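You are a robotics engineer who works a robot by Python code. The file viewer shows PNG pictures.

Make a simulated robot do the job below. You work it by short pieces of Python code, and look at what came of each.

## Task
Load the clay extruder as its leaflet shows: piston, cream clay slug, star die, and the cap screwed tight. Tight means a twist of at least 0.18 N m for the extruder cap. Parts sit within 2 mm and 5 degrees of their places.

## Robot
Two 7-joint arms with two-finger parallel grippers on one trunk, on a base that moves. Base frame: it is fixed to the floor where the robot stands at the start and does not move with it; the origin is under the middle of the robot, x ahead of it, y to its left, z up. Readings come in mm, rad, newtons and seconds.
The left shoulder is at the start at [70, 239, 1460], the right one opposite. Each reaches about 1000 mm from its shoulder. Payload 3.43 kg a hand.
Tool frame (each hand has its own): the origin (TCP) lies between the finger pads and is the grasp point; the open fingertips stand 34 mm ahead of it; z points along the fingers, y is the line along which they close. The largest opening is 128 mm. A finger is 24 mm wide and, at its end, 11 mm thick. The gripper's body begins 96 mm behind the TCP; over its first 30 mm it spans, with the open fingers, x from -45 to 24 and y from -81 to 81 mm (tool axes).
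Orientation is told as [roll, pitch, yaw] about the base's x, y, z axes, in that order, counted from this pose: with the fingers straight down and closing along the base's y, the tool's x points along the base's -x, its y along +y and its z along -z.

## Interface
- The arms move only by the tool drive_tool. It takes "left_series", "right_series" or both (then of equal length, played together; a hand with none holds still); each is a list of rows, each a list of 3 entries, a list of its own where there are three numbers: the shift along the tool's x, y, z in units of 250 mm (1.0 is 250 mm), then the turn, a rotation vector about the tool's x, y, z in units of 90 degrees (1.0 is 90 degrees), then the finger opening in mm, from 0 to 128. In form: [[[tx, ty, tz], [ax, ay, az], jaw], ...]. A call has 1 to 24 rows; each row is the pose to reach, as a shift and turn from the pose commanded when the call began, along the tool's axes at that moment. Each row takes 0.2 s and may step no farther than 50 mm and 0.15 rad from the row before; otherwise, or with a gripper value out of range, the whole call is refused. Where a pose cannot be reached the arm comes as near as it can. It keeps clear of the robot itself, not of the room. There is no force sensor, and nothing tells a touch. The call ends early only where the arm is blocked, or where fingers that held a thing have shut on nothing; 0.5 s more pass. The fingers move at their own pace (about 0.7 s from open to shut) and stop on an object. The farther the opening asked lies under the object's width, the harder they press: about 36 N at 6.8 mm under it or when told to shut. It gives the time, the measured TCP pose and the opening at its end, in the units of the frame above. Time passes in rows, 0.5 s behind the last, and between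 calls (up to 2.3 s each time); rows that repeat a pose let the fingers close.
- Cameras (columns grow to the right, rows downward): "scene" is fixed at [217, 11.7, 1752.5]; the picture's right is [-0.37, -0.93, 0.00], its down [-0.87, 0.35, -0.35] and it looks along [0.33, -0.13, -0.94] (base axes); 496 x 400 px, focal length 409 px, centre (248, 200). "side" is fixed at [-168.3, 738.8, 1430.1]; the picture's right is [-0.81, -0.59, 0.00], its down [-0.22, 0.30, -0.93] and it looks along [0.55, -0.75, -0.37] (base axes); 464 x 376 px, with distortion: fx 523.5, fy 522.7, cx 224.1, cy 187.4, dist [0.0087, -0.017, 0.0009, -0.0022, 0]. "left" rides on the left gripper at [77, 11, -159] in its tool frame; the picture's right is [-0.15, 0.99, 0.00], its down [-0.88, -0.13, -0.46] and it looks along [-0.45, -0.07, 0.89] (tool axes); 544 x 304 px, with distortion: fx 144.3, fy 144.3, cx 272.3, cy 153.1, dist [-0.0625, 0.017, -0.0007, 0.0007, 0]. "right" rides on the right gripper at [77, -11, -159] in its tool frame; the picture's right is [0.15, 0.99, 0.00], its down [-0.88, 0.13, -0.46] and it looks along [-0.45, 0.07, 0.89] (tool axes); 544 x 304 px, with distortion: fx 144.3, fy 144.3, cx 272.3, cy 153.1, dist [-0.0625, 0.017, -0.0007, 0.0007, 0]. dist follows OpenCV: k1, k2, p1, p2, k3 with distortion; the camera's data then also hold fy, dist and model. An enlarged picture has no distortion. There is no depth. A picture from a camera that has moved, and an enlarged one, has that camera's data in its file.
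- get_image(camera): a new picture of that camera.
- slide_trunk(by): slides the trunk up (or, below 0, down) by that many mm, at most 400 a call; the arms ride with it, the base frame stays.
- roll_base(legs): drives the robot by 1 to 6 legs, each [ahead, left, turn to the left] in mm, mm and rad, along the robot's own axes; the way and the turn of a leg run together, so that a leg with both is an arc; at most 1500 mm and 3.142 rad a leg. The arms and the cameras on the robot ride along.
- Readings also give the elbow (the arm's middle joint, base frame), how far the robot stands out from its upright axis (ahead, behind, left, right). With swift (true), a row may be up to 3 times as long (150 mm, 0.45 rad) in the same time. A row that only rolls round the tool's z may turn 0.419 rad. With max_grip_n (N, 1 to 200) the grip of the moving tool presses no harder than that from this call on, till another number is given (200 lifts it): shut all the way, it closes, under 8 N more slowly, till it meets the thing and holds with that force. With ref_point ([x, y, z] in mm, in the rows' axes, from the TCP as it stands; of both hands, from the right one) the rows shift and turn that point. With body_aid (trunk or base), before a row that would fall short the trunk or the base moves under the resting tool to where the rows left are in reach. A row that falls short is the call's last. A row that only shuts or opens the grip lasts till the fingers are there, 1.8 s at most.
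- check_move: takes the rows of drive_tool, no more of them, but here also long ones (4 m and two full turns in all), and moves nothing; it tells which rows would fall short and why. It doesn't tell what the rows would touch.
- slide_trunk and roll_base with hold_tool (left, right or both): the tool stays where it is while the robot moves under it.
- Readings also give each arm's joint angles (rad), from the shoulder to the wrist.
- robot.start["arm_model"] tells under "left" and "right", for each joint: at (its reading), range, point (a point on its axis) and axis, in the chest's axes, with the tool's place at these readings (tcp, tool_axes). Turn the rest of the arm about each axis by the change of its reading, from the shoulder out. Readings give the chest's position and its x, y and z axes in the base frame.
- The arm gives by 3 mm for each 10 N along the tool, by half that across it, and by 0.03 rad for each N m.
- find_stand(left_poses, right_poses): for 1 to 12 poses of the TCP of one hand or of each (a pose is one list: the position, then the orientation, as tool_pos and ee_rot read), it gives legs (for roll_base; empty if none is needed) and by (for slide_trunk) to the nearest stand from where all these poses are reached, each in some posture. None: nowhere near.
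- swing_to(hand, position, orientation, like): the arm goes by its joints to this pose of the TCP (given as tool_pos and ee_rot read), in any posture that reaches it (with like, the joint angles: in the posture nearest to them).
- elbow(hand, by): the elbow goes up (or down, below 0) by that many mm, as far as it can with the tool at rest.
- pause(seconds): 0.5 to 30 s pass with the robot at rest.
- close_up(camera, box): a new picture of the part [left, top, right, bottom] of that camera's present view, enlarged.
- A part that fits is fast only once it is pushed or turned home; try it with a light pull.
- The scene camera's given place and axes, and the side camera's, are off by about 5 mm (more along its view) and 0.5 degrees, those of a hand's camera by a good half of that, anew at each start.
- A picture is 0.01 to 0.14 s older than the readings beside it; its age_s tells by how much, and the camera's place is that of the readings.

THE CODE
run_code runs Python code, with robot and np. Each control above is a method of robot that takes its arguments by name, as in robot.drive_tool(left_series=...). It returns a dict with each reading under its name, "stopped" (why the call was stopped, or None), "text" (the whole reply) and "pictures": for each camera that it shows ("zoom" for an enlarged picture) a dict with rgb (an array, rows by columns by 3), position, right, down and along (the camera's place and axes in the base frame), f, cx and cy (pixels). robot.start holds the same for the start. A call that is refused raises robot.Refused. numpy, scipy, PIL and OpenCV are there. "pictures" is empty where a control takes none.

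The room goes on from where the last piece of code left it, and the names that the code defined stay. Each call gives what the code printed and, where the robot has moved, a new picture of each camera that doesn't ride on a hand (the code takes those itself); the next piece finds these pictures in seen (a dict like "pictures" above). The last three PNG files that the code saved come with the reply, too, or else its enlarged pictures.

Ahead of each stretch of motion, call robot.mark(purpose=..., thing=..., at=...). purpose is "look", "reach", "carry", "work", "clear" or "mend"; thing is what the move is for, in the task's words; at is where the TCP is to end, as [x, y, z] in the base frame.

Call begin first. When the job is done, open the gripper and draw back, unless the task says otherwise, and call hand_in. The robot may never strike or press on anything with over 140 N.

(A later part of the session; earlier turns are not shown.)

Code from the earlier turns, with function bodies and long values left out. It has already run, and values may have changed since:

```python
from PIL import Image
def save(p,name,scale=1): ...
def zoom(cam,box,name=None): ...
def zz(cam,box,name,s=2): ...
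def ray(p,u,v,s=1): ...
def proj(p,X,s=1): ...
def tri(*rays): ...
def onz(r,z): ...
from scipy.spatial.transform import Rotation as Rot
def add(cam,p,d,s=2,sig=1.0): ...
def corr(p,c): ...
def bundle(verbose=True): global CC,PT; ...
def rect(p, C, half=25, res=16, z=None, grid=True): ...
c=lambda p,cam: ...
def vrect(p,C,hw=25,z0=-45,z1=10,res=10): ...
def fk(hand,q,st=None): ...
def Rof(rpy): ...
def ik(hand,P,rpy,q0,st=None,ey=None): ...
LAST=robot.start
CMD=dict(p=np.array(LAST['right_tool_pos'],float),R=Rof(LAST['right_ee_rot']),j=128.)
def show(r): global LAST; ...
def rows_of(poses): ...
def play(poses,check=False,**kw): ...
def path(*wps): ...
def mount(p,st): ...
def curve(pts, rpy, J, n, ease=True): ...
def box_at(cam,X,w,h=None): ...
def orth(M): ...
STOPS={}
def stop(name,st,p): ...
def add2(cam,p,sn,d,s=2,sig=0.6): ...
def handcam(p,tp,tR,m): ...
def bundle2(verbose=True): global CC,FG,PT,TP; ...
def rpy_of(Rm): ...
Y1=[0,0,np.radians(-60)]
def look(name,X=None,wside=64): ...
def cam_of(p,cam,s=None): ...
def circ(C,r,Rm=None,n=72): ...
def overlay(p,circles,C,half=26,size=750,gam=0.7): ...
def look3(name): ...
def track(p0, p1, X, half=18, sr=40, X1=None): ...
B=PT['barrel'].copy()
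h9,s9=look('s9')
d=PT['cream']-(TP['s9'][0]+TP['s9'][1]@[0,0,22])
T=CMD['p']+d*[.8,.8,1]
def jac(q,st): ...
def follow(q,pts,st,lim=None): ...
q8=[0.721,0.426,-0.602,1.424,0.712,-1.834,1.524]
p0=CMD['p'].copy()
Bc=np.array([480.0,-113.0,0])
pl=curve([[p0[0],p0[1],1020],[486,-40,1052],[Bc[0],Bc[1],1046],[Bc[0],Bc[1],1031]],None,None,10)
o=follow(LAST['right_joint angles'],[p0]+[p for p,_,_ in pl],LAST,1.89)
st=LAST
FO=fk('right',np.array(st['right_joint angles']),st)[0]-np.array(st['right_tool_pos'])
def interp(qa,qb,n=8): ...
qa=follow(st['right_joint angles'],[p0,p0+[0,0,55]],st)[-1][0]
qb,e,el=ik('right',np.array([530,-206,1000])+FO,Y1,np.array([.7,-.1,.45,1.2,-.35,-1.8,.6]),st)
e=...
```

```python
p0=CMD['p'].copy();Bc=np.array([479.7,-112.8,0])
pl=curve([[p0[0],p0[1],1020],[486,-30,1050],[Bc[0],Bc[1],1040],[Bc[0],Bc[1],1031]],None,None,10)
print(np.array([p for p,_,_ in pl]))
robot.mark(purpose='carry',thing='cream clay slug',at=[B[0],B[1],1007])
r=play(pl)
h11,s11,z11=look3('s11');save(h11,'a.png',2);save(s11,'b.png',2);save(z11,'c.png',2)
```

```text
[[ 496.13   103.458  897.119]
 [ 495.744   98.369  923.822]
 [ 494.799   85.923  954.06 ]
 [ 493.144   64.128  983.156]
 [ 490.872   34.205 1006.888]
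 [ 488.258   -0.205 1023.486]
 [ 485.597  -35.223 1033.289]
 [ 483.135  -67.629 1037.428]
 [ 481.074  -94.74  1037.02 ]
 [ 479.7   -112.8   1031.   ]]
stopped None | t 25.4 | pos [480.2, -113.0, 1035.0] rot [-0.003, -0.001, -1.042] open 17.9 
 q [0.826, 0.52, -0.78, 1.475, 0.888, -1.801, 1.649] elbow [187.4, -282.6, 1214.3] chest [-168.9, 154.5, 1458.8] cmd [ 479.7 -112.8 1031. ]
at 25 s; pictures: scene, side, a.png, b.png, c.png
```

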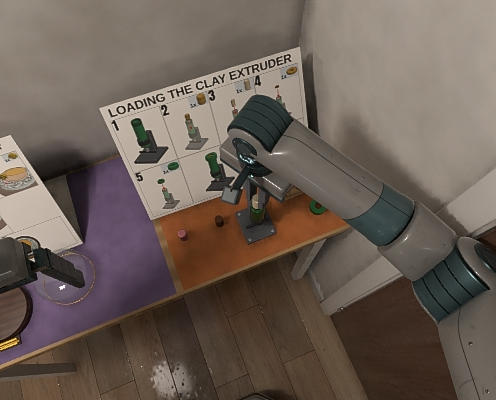

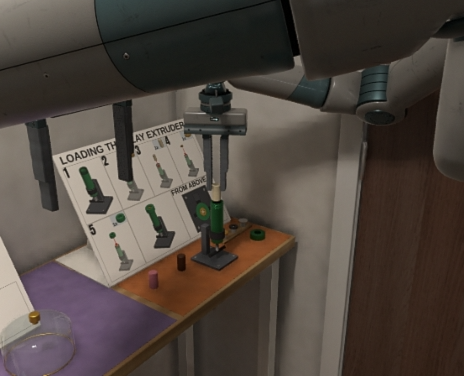

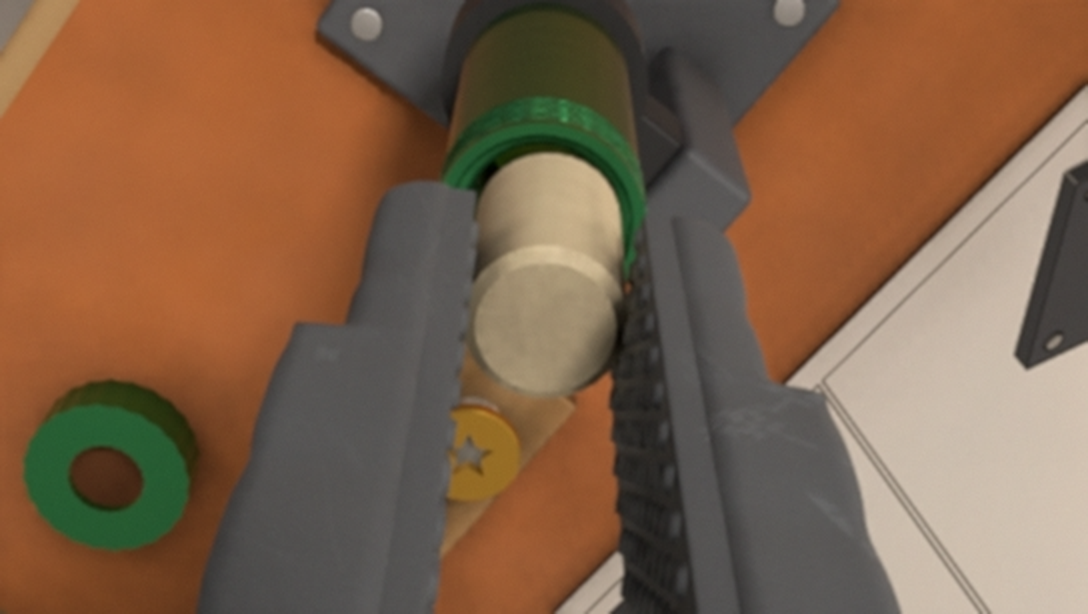

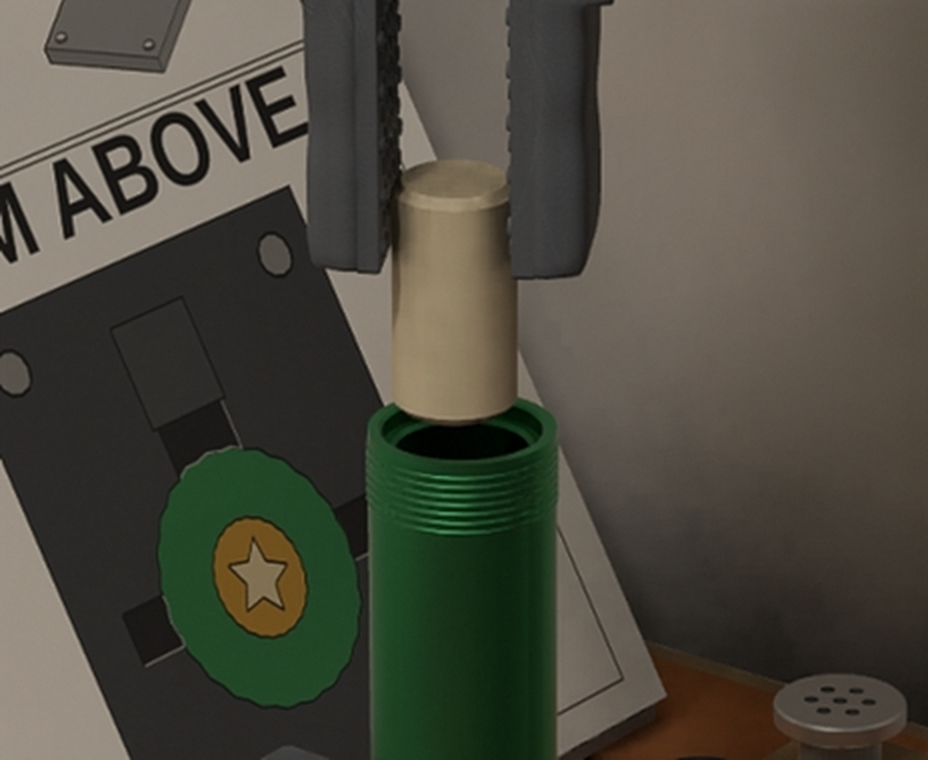

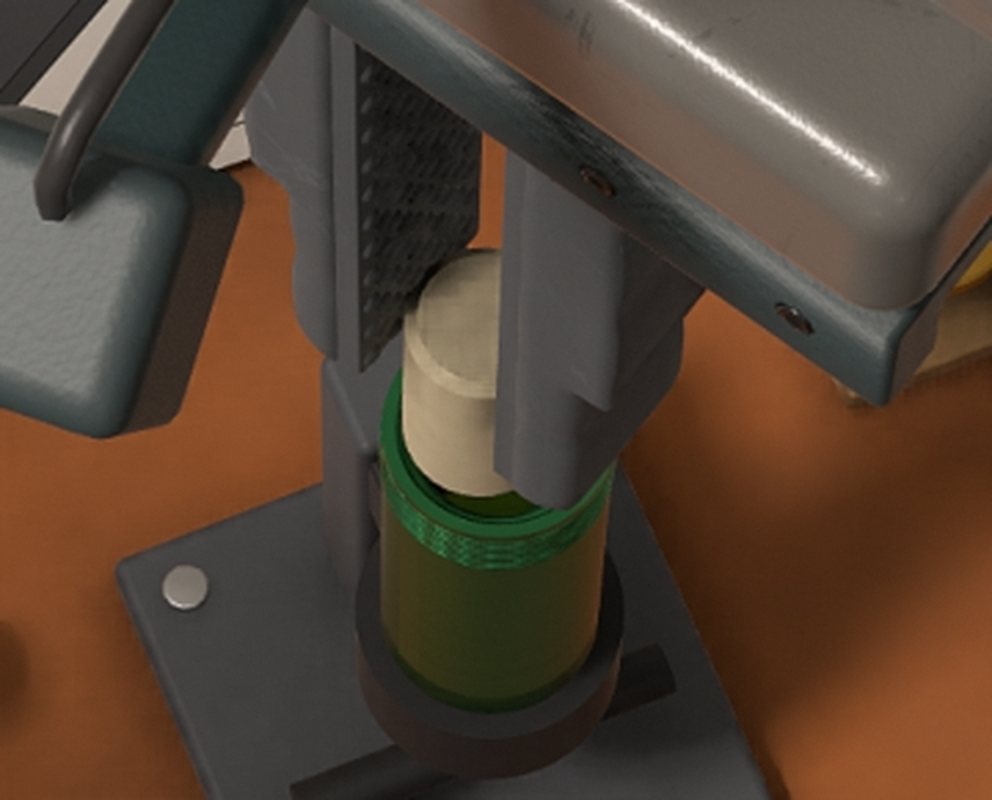

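```python
e1=zz('side',[320,45,430,140],'a.png');e2=zz('scene',[380,205,496,340],'b.png')
print(LAST['stands out'],LAST['robot x, y, heading'],LAST['chest axes'])
```

```text
[728.0, 299.0, 505.0, 520.0] [-178.1, 151.1, -0.009] [[1.0, -0.0069, -0.0051], [0.0069, 1.0, -0.001], [0.0051, 0.0009, 1.0]]
at 25 s; pictures: a.png, b.png
```

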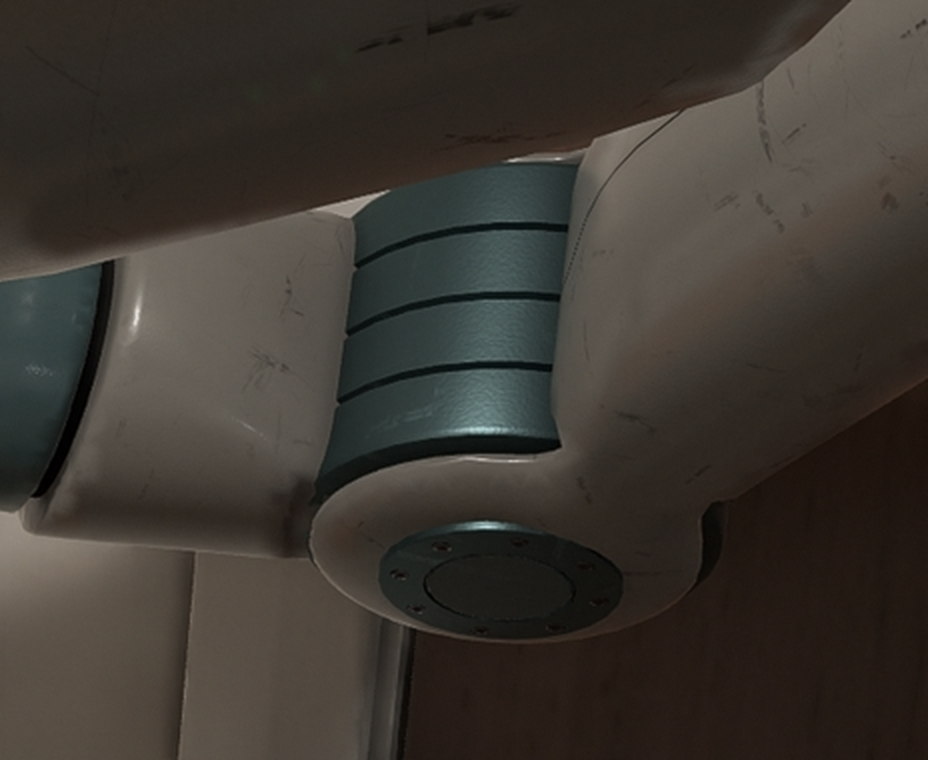

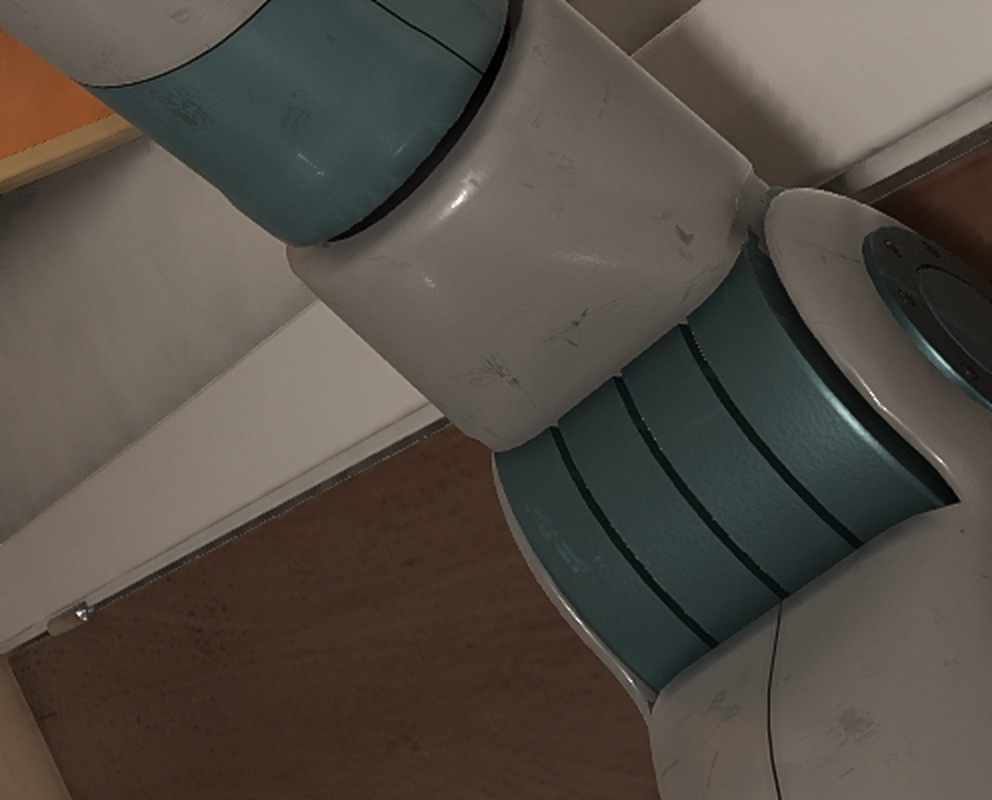

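```python
robot.mark(purpose='mend',thing='cream clay slug',at=list(map(float,CMD['p'])))
r=robot.elbow(hand='right',by=-45);show(r);print(r['text'])
h12,s12,z12=look3('s12');save(h12,'a.png',2);save(s12,'b.png',2);save(z12,'c.png',2)
```

```text
stopped None | t 26.6 | pos [479.8, -115.5, 1034.4] rot [-0.004, 0.0, -1.044] open 17.9 
 q [0.717, 0.393, -0.513, 1.475, 0.661, -1.939, 1.497] elbow [177.6, -240.4, 1175.5] chest [-171.1, 152.5, 1459.3] cmd [ 479.7 -112.8 1031. ]
clock: 26.6
left_tool_pos: [414.0, 275.8, 1169.7]
left_ee_rot: [0.0, 0.002, -0.007]
left_opening: 127.9
left_joint angles: [1.265, 0.527, -1.281, 1.806, -1.801, 1.754, -1.923]
left_elbow: [265.4, 578.1, 1351.2]
right_tool_pos: [479.8, -115.5, 1034.4]
right_ee_rot: [-0.004, 0.0, -1.044]
right_opening: 17.9
right_joint angles: [0.717, 0.393, -0.513, 1.475, 0.661, -1.939, 1.497]
right_elbow: [177.6, -240.4, 1175.5]
trunk travel left (down, up): [-940.0, 0.0]
robot x, y, heading: [-178.1, 150.9, -0.009]
stands out: [727.0, 299.0, 504.0, 472.0]
chest position: [-171.1, 152.5, 1459.3]
chest axes: [[1.0, -0.0074, -0.0044], [0.0074, 1.0, 0.0003], [0.0044, -0.0003, 1.0]]
at 27 s; pictures: scene, side, a.png, b.png, c.png
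```

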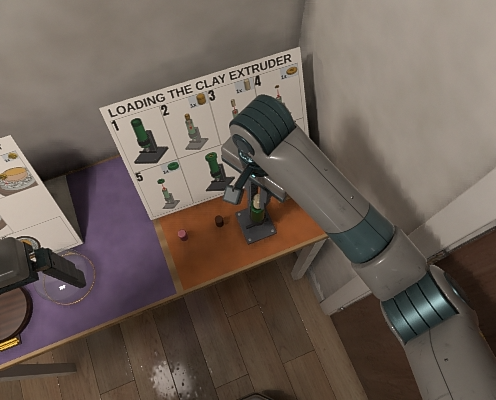

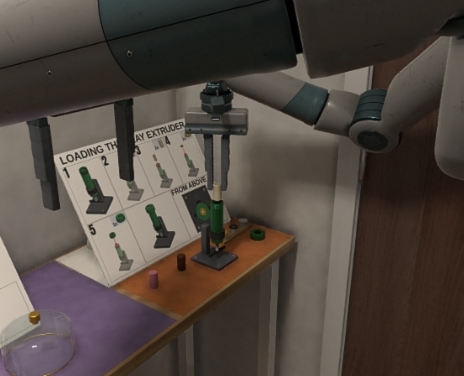

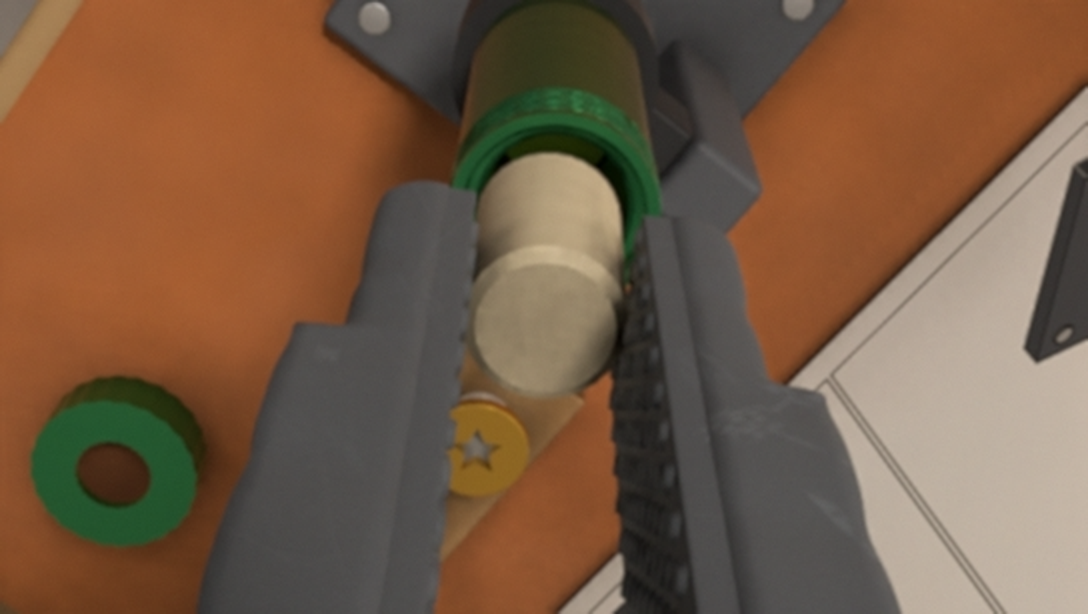

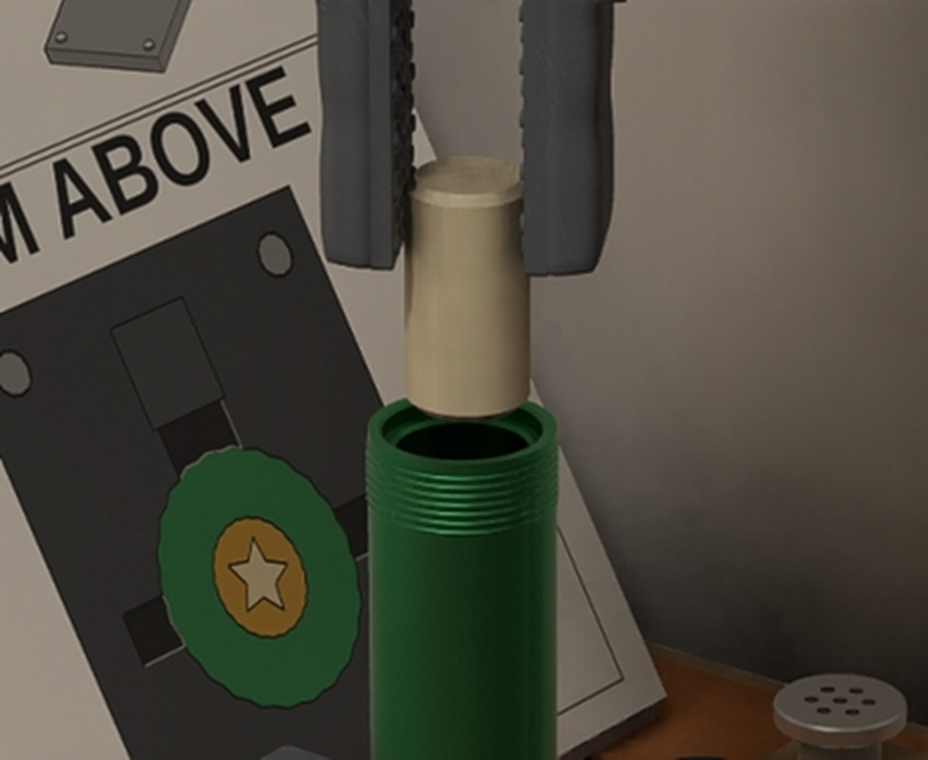

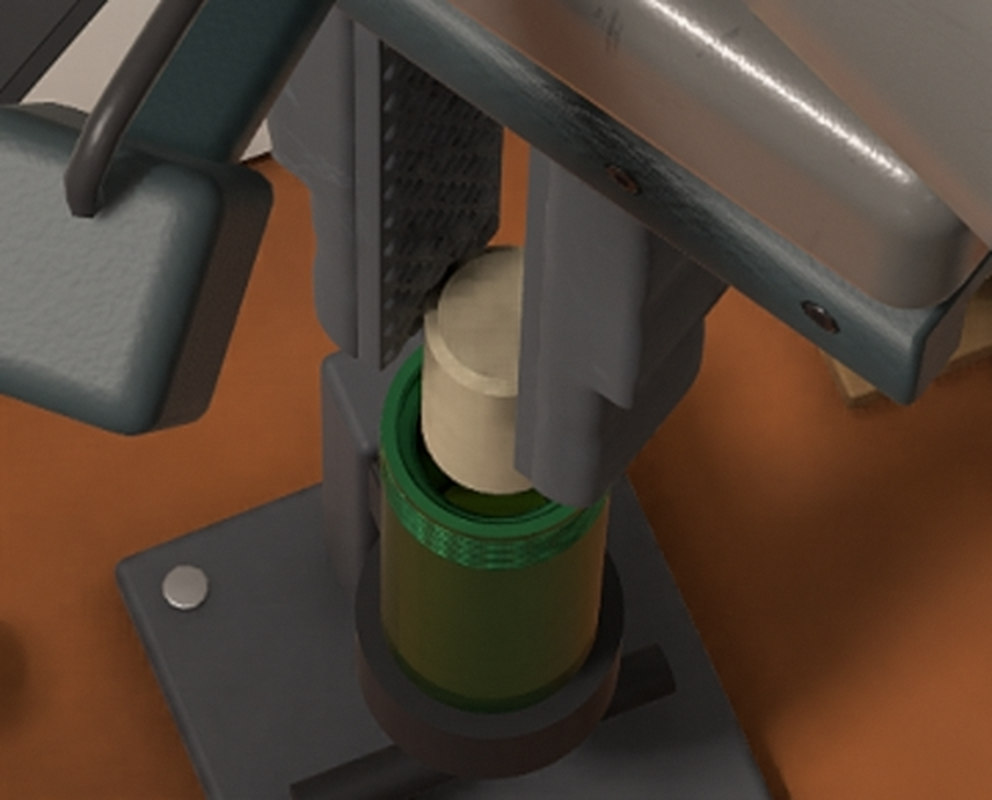

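```python
for k in ['s10','s11']: STOPS.pop(k,None)
add2('right',h12,'s12',{'b3':(374,18),'cap':(113,474),'star':(477,450)})
add2('side',s12,'s12',{(1,1):(393,270),(1,-1):(526,275)},sig=1)
add2('scene',z12,'s12',{(1,1):(381,369),(1,-1):(516,467)},sig=1.5)
bundle2(False)
V=[cam_of(h12,'right','s12'),cam_of(s12,'side'),cam_of(z12,'scene')];B=PT['barrel'].copy()
X,e=tri(ray(V[0],545,329,2),ray(V[1],467,175,2));print(X,e,X-B,TP['s12'][1].T@(X-TP['s12'][0]))
cs=[(circ(B,14.5),(255,0,0)),(circ(B,12.5),(255,0,0)),(circ(X-[0,0,1.5],9.5),(0,0,255)),(circ(X-[0,0,35],9.5),(0,0,255))]
Image.fromarray(np.hstack([overlay(p,cs,B+[0,0,16],30,660) for p in V])).save('c.png')
```

```text
s8 [ 480.833 -115.162 1006.64 ] [ 0.001  0.001 -1.046] read [ 480.6 -116.2 1005.9] [ 480.566 -115.031 1007.667] cmd [ 480.554 -113.811 1004.   ]
s9 [499.311 105.34  899.584] [ 0.    -0.    -1.047] read [499.  106.  899.6] [499.19  104.697 899.918] cmd [497.666 105.281 898.   ]
s12 [ 478.549 -114.797 1034.689] [-0.003  0.    -1.045] read [ 479.8 -115.5 1034.4] [ 477.525 -115.216 1035.23 ] cmd [ 479.7 -112.8 1031. ]
rms 0.484932345681138 [('side', 's2', (1, -1), array([1.706, 0.018])), ('side', 's2', (1, 1), array([1.529, 0.686])), ('right', 's2', 'pink', array([-0.839,  1.269])), ('right', 's1', 'rackc', array([-0.49 ,  1.226]))]
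[ 478.343 -114.677 1011.999] [0.12, 0.12] [-1.427  0.127 42.072] [ 0.197 -0.042 22.69 ]
at 27 s; pictures: c.png
```

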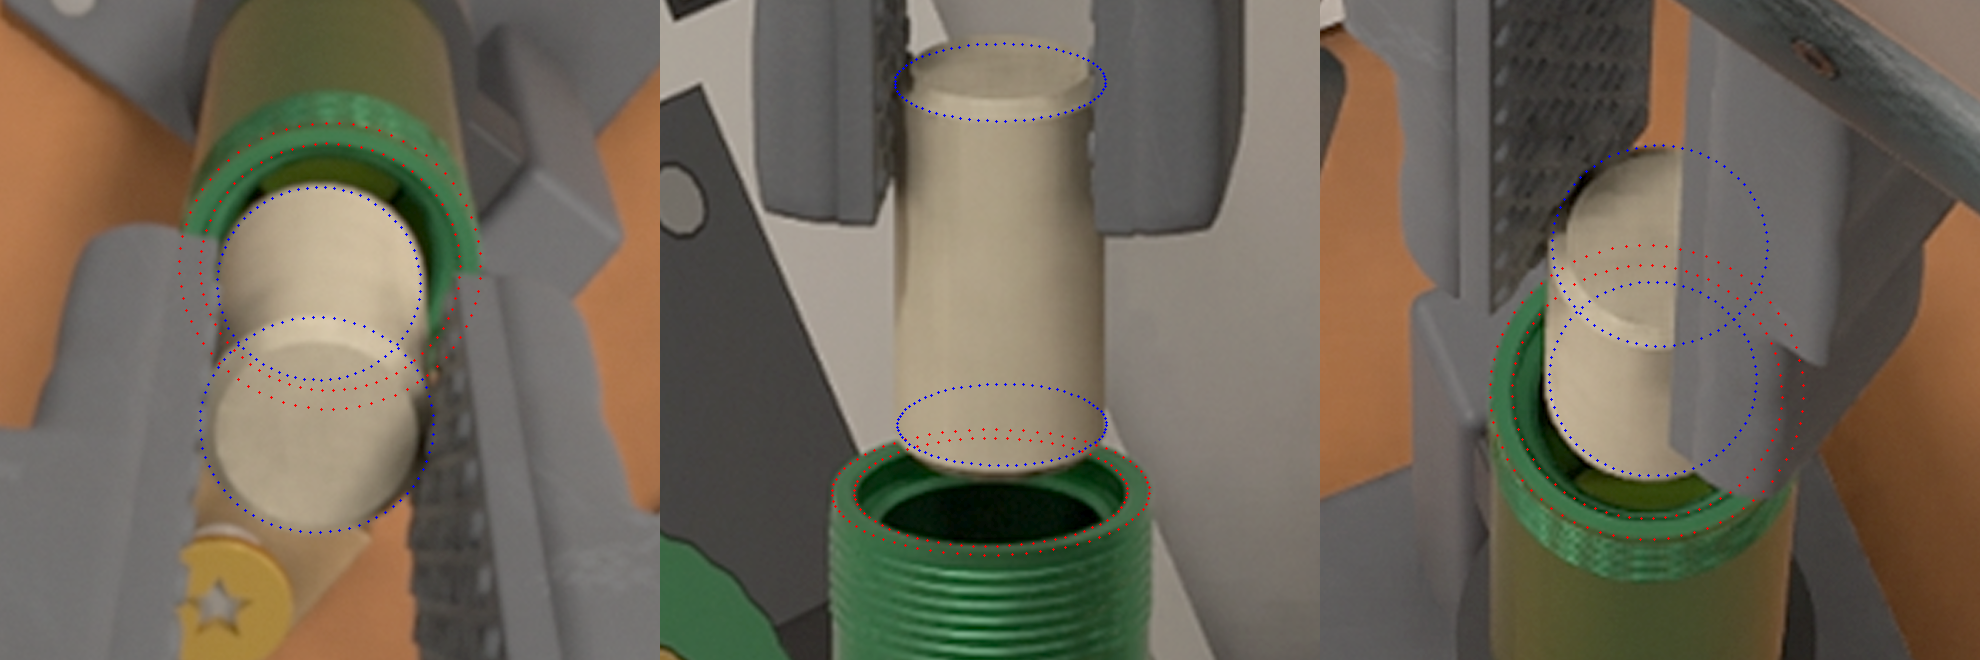

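```python
robot.mark(purpose='carry',thing='cream clay slug',at=[B[0],B[1],1007])
p0=CMD['p'].copy()
r=play(path((p0+[1.1,-0.1,-4],None,None,1),(p0+[1.1,-0.1,-12],None,None,2),(p0+[1.1,-0.1,-27],None,None,2)))
h13,s13,z13=look3('s13');save(h13,'a.png',2);save(s13,'b.png',2);del STOPS['s13'];print(r['stands out'])
```

```text
stopped None | t 28.0 | pos [481.1, -115.5, 1006.0] rot [-0.004, 0.0, -1.044] open 17.9 
 q [0.712, 0.414, -0.574, 1.429, 0.688, -1.857, 1.508] elbow [170.9, -243.5, 1174.0] chest [-170.9, 152.7, 1459.3] cmd [ 480.8 -112.9 1004. ]
[729.0, 299.0, 504.0, 480.0]
at 28 s; pictures: scene, side, a.png, b.png
```

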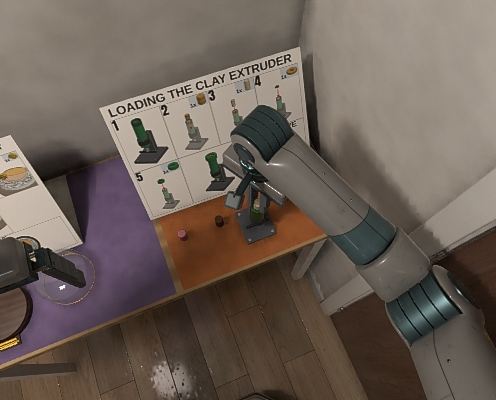

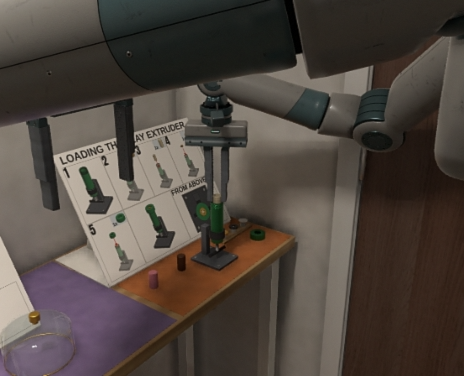

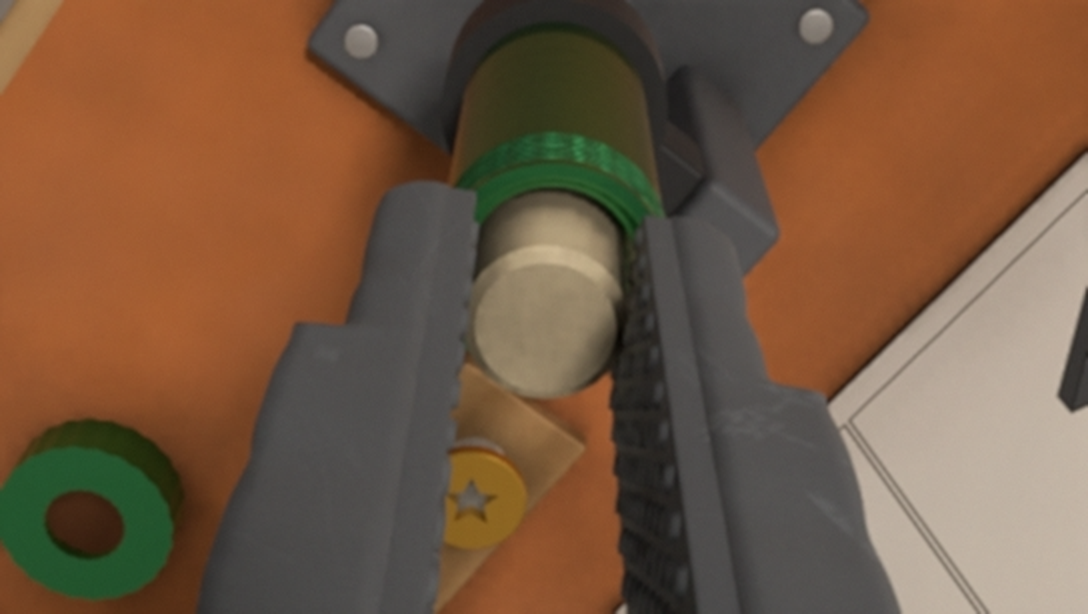

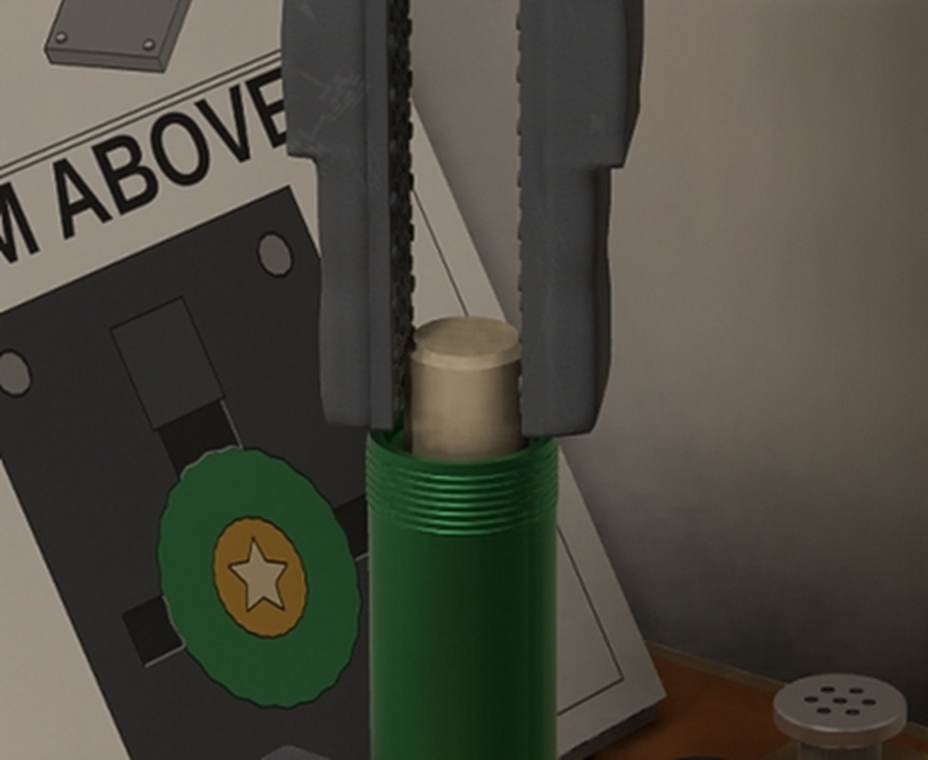

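```python
robot.mark(purpose='clear',thing='cream clay slug',at=list(map(float,CMD['p'])))
r=play(path((CMD['p'],None,38,1)))
h14,s14,z14=look3('s14');save(h14,'a.png',2);save(s14,'b.png',2);del STOPS['s14']
zB2=zz('side',[210,200,280,255],'c.png')
st=LAST;FO=fk('right',np.array(st['right_joint angles']),st)[0]-np.array(st['right_tool_pos'])
D=PT['star'].copy();print(D)
for z in [960,930]:
    qb,e,el=ik('right',np.array([D[0],D[1],z])+FO,Y1,np.array([.78,-.05,.47,1.0,-.35,-1.7,.65]),st);print(qb,e,el);interp(st['right_joint angles'],qb,12)
```

```text
stopped None | t 29.0 | pos [481.3, -115.5, 1005.9] rot [-0.006, 0.0, -1.044] open 38.1 
 q [0.714, 0.412, -0.574, 1.426, 0.688, -1.857, 1.508] elbow [168.9, -243.5, 1175.4] chest [-171.0, 152.6, 1459.3] cmd [ 480.8 -112.9 1004. ]
[ 529.573 -206.822  841.862]
[ 0.771 -0.041  0.475  1.054 -0.358 -1.744  0.647] 0.00013392388869105167 [ 209.756  -87.227 1172.488]
   [ 481.3 -115.5 1005.9] [ -0.013  -0.021 -59.908] tip [ 481.3   -115.514  971.899] elbow [ 171.569 -245.011 1175.595]
   [ 505.626 -124.671 1018.342] [  2.89   -1.526 -60.451] tip [ 507.563 -124.611  984.396] elbow [ 177.173 -232.142 1174.373]
   [ 525.85  -135.657 1028.617] [  5.191  -2.862 -61.156] tip [ 529.36  -135.653  994.797] elbow [ 182.338 -219.245 1173.381]
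   [ 541.988 -147.869 1036.156] [  6.895  -3.986 -61.934] tip [ 546.694 -148.018 1002.482] elbow [ 187.062 -206.316 1172.597]
   [ 554.122 -160.655 1040.535] [  8.011  -4.861 -62.697] tip [ 559.641 -161.016 1006.986] elbow [ 191.346 -193.351 1171.999]
   [ 562.386 -173.329 1041.48 ] [  8.554  -5.46  -63.359] tip [ 568.341 -173.92  1008.009] elbow [ 195.19  -180.342 1171.57 ]
   [ 566.958 -185.198 1038.876] [  8.549  -5.758 -63.84 ] tip [ 572.981 -185.996 1005.422] elbow [ 198.595 -167.281 1171.294]
   [ 568.043 -195.595 1032.765] [  8.032  -5.734 -64.071] tip [ 573.787 -196.542  999.265] elbow [ 201.56  -154.158 1171.161]
   [ 565.874 -203.902 1023.327] [  7.053  -5.365 -63.996] tip [ 571.01  -204.906  989.731] elbow [ 204.086 -140.961 1171.163]
   [ 560.692 -209.576 1010.876] [  5.677  -4.628 -63.573] tip [ 564.919 -210.523  977.151] elbow [ 206.171 -127.68  1171.296]
   [ 552.748 -212.166  995.827] [  3.981  -3.502 -62.774] tip [ 555.794 -212.927  961.971] elbow [ 207.812 -114.304 1171.559]
   [ 542.292 -211.325  978.682] [  2.055  -1.964 -61.585] tip [ 543.918 -211.768  944.723] elbow [ 209.009 -100.823 1171.954]
   [ 529.573 -206.822  960.   ] [ -0.   0. -60.] tip [ 529.573 -206.821  925.998] elbow [ 209.756  -87.227 1172.488]
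[ 0.762 -0.032  0.482  0.978 -0.349 -1.665  0.663] 7.318426222011057e-05 [ 206.929  -91.497 1169.395]
   [ 481.3 -115.5 1005.9] [ -0.013  -0.021 -59.908] tip [ 481.3   -115.514  971.899] elbow [ 171.569 -245.011 1175.595]
   [ 506.293 -125.857 1016.301] [  2.953  -1.422 -60.759] tip [ 508.234 -125.736  982.355] elbow [ 176.874 -232.477 1174.241]
   [ 527.045 -138.019 1024.36 ] [  5.3    -2.663 -61.716] tip [ 530.556 -137.915  990.54 ] elbow [ 181.748 -219.923 1173.092]
   [ 543.559 -151.318 1029.508] [  7.03   -3.707 -62.691] tip [ 548.258 -151.346  995.833] elbow [ 186.192 -207.344 1172.125]
   [ 555.913 -165.024 1031.335] [  8.151  -4.523 -63.596] tip [ 561.412 -165.257  997.781] elbow [ 190.206 -194.735 1171.32 ]
   [ 564.247 -178.382 1029.597] [  8.68   -5.088 -64.343] tip [ 570.163 -178.845  996.117] elbow [ 193.792 -182.087 1170.66 ]
   [ 568.751 -190.639 1024.223] [  8.646  -5.377 -64.853] tip [ 574.716 -191.318  990.756] elbow [ 196.951 -169.389 1170.131]
   [ 569.652 -201.082 1015.304] [  8.09   -5.37  -65.055] tip [ 575.319 -201.92   981.789] elbow [ 199.683 -156.63  1169.723]
   [ 567.207 -209.062 1003.082] [  7.069  -5.041 -64.895] tip [ 572.254 -209.971  969.469] elbow [ 201.988 -143.799 1169.43 ]
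   [ 561.691 -214.019  987.927] [  5.655  -4.364 -64.33 ] tip [ 565.826 -214.887  954.189] elbow [ 203.867 -130.881 1169.249]
   [ 553.388 -215.499  970.317] [  3.936  -3.313 -63.333] tip [ 556.353 -216.203  936.453] elbow [ 205.319 -117.866 1169.179]
   [ 542.586 -213.17   950.807] [  2.014  -1.864 -61.891] tip [ 544.16  -213.581  916.845] elbow [ 206.34  -104.741 1169.225]
   [ 529.573 -206.822  930.   ] [  0.  -0. -60.] tip [ 529.573 -206.821  895.999] elbow [ 206.929  -91.497 1169.395]
at 29 s; pictures: scene, side, a.png, b.png, c.png
```

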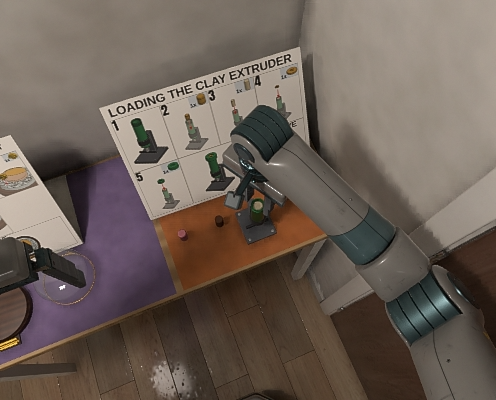

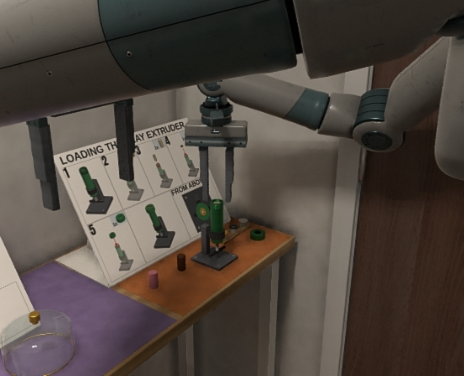

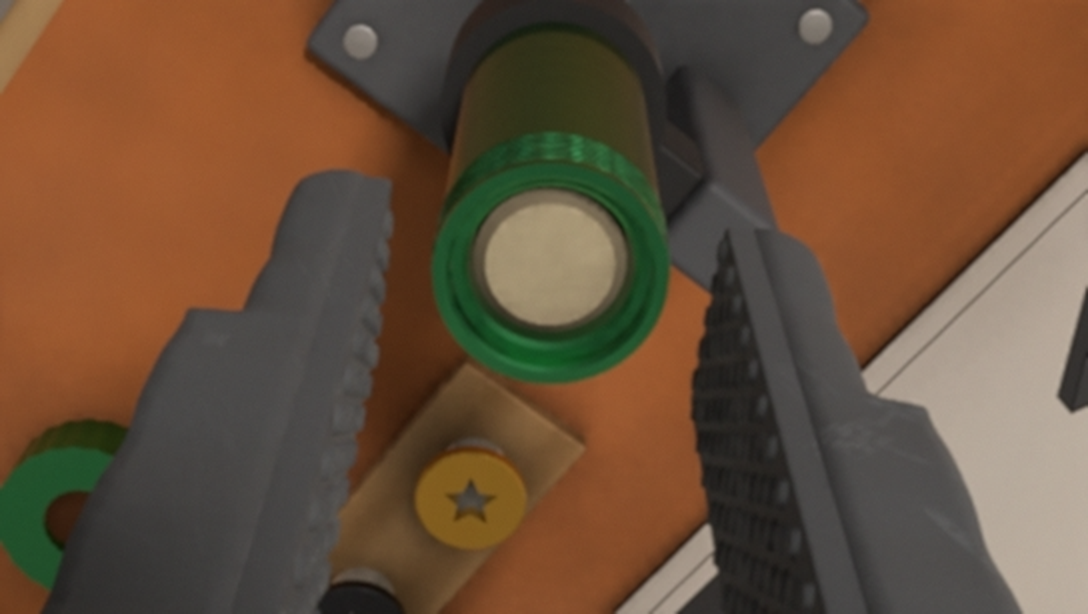

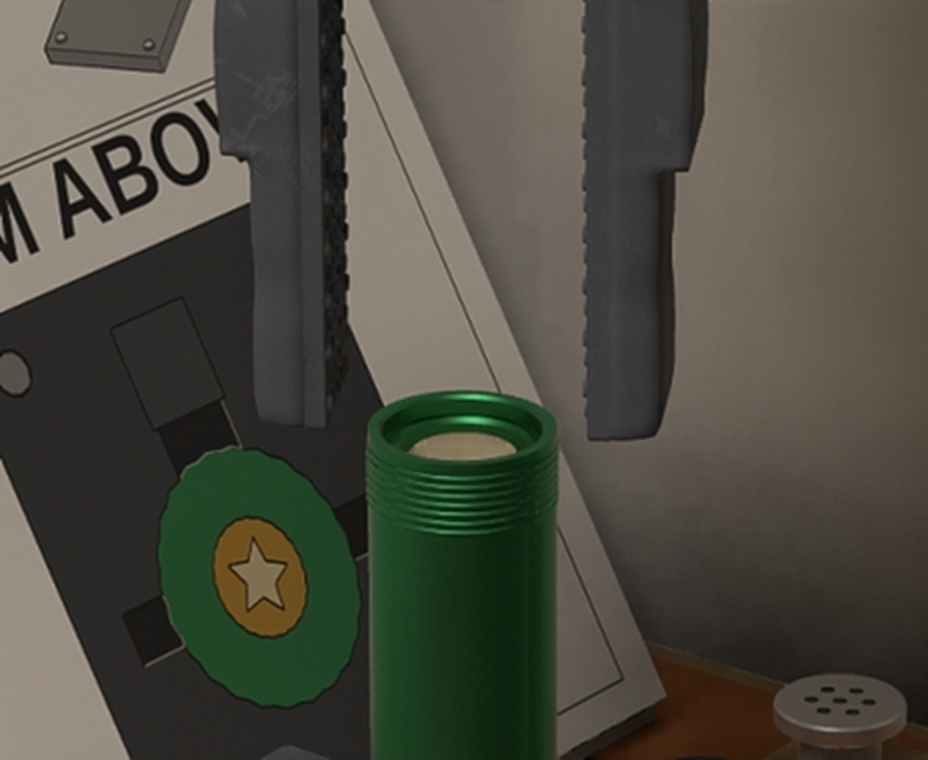

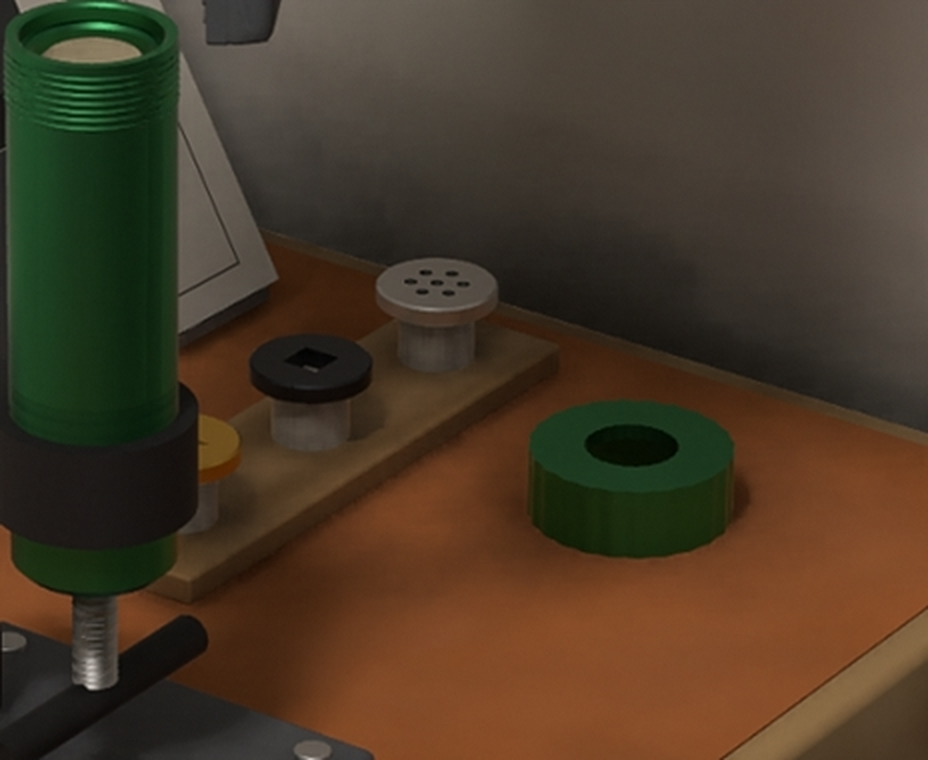

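```python
T=CMD['p']+[10,-6,14]
robot.mark(purpose='clear',thing='cream clay slug',at=list(map(float,T)))
r=play(path((T,None,None,1)))
robot.mark(purpose='reach',thing='star die',at=[D[0],D[1],873.5])
r=robot.swing_to(hand='right',position=[float(D[0]),float(D[1]),930.],orientation=[0,0,float(Y1[2])],like=list(map(float,qb)))
CMD.update(p=np.array([D[0],D[1],930.]),R=Rof(Y1));show(r);print(r['stands out'])
h15,s15=look('s15',D+[0,0,25],80)
```

```text
stopped None | t 29.8 | pos [492.7, -120.1, 1019.5] rot [-0.006, 0.002, -1.044] open 38.1 
 q [0.747, 0.408, -0.571, 1.395, 0.693, -1.866, 1.491] elbow [180.1, -241.4, 1185.8] chest [-170.7, 152.6, 1459.3] cmd [ 490.8 -118.9 1018. ]
stopped None | t 32.5 | pos [529.8, -208.6, 930.9] rot [0.003, 0.0, -1.049] open 38.1 
 q [0.759, -0.031, 0.482, 0.979, -0.342, -1.658, 0.665] elbow [206.1, -90.0, 1168.6] chest [-171.1, 153.8, 1460.0] cmd [ 529.573 -206.822  930.   ]
[778.0, 299.0, 504.0, 409.0]
at 33 s; pictures: scene, side, a.png, b.png
```

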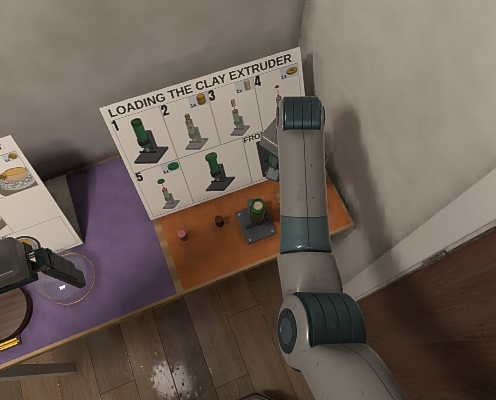

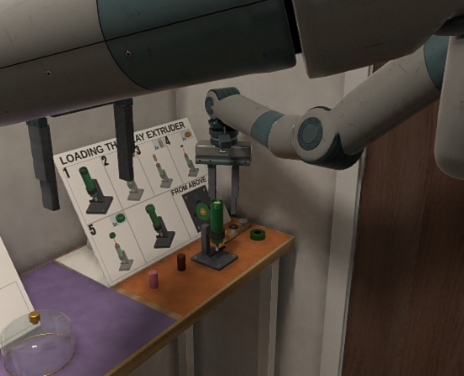

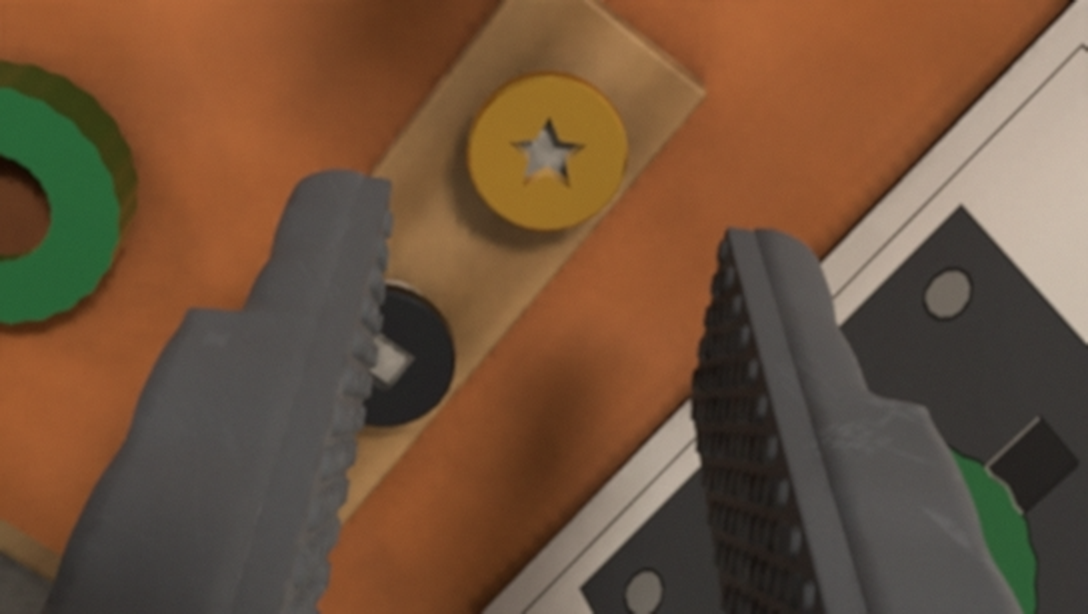

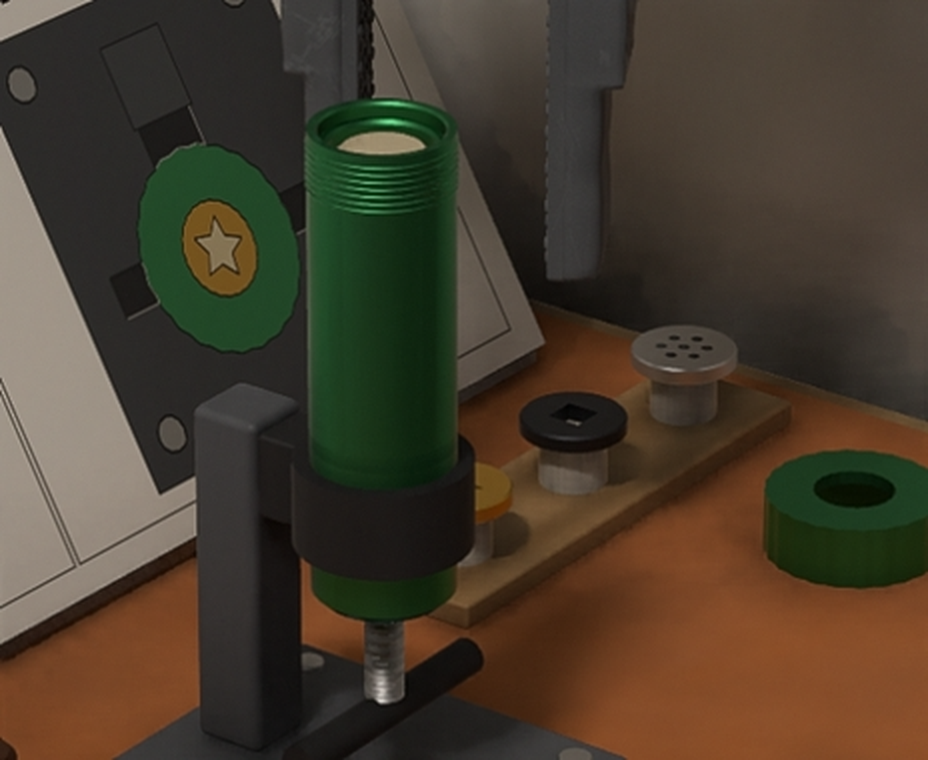

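```python
add2('right',h15,'s15',{'star':(547.5,155)})
add2('side',s15,'s15',{(1,-1):(548,280)},sig=1)
add2('side',s15,'s15',{'black':(573,413),'silver':(684,347),'cap':(854,489)})
bundle2(False);D=PT['star'].copy()
d=D-(TP['s15'][0]+TP['s15'][1]@[0,0,31.5]);print(D,d)
assert np.abs(d[:2]).max()<4
T=CMD['p']+d*[.8,.8,1]
r=play(path((T+[0,0,10],None,None,2),(T,None,None,1)))
h16,s16=look('s16',D+[-8,-6,5],45)
```

```text
s9 [499.341 105.324 899.553] [ 0.    -0.    -1.047] read [499.  106.  899.6] [499.19  104.697 899.918] cmd [497.666 105.281 898.   ]
s12 [ 478.617 -114.903 1034.775] [-0.003  0.    -1.045] read [ 479.8 -115.5 1034.4] [ 477.525 -115.216 1035.23 ] cmd [ 479.7 -112.8 1031. ]
s15 [ 529.212 -207.007  930.982] [ 0.004 -0.    -1.05 ] read [ 529.8 -208.6  930.9] [ 529.943 -207.38   932.194] cmd [ 529.573 -206.822  930.   ]
rms 0.48698029798213877 [('side', 's2', (1, -1), array([1.717, 0.027])), ('side', 's2', (1, 1), array([1.546, 0.688])), ('right', 's2', 'pink', array([-0.854,  1.295])), ('left', 's1', 'rackc', array([-1.215, -0.19 ]))]
[ 529.725 -207.061  841.912] [  0.402  -0.101 -57.571]
stopped None | t 33.7 | pos [530.0, -206.2, 874.0] rot [0.002, 0.0, -1.049] open 38.1 
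 q [0.764, -0.002, 0.489, 0.785, -0.33, -1.487, 0.703] elbow [209.6, -103.8, 1172.9] chest [-171.2, 153.7, 1460.0] cmd [ 529.895 -206.903  872.429]
at 34 s; pictures: scene, side, a.png, b.png
```

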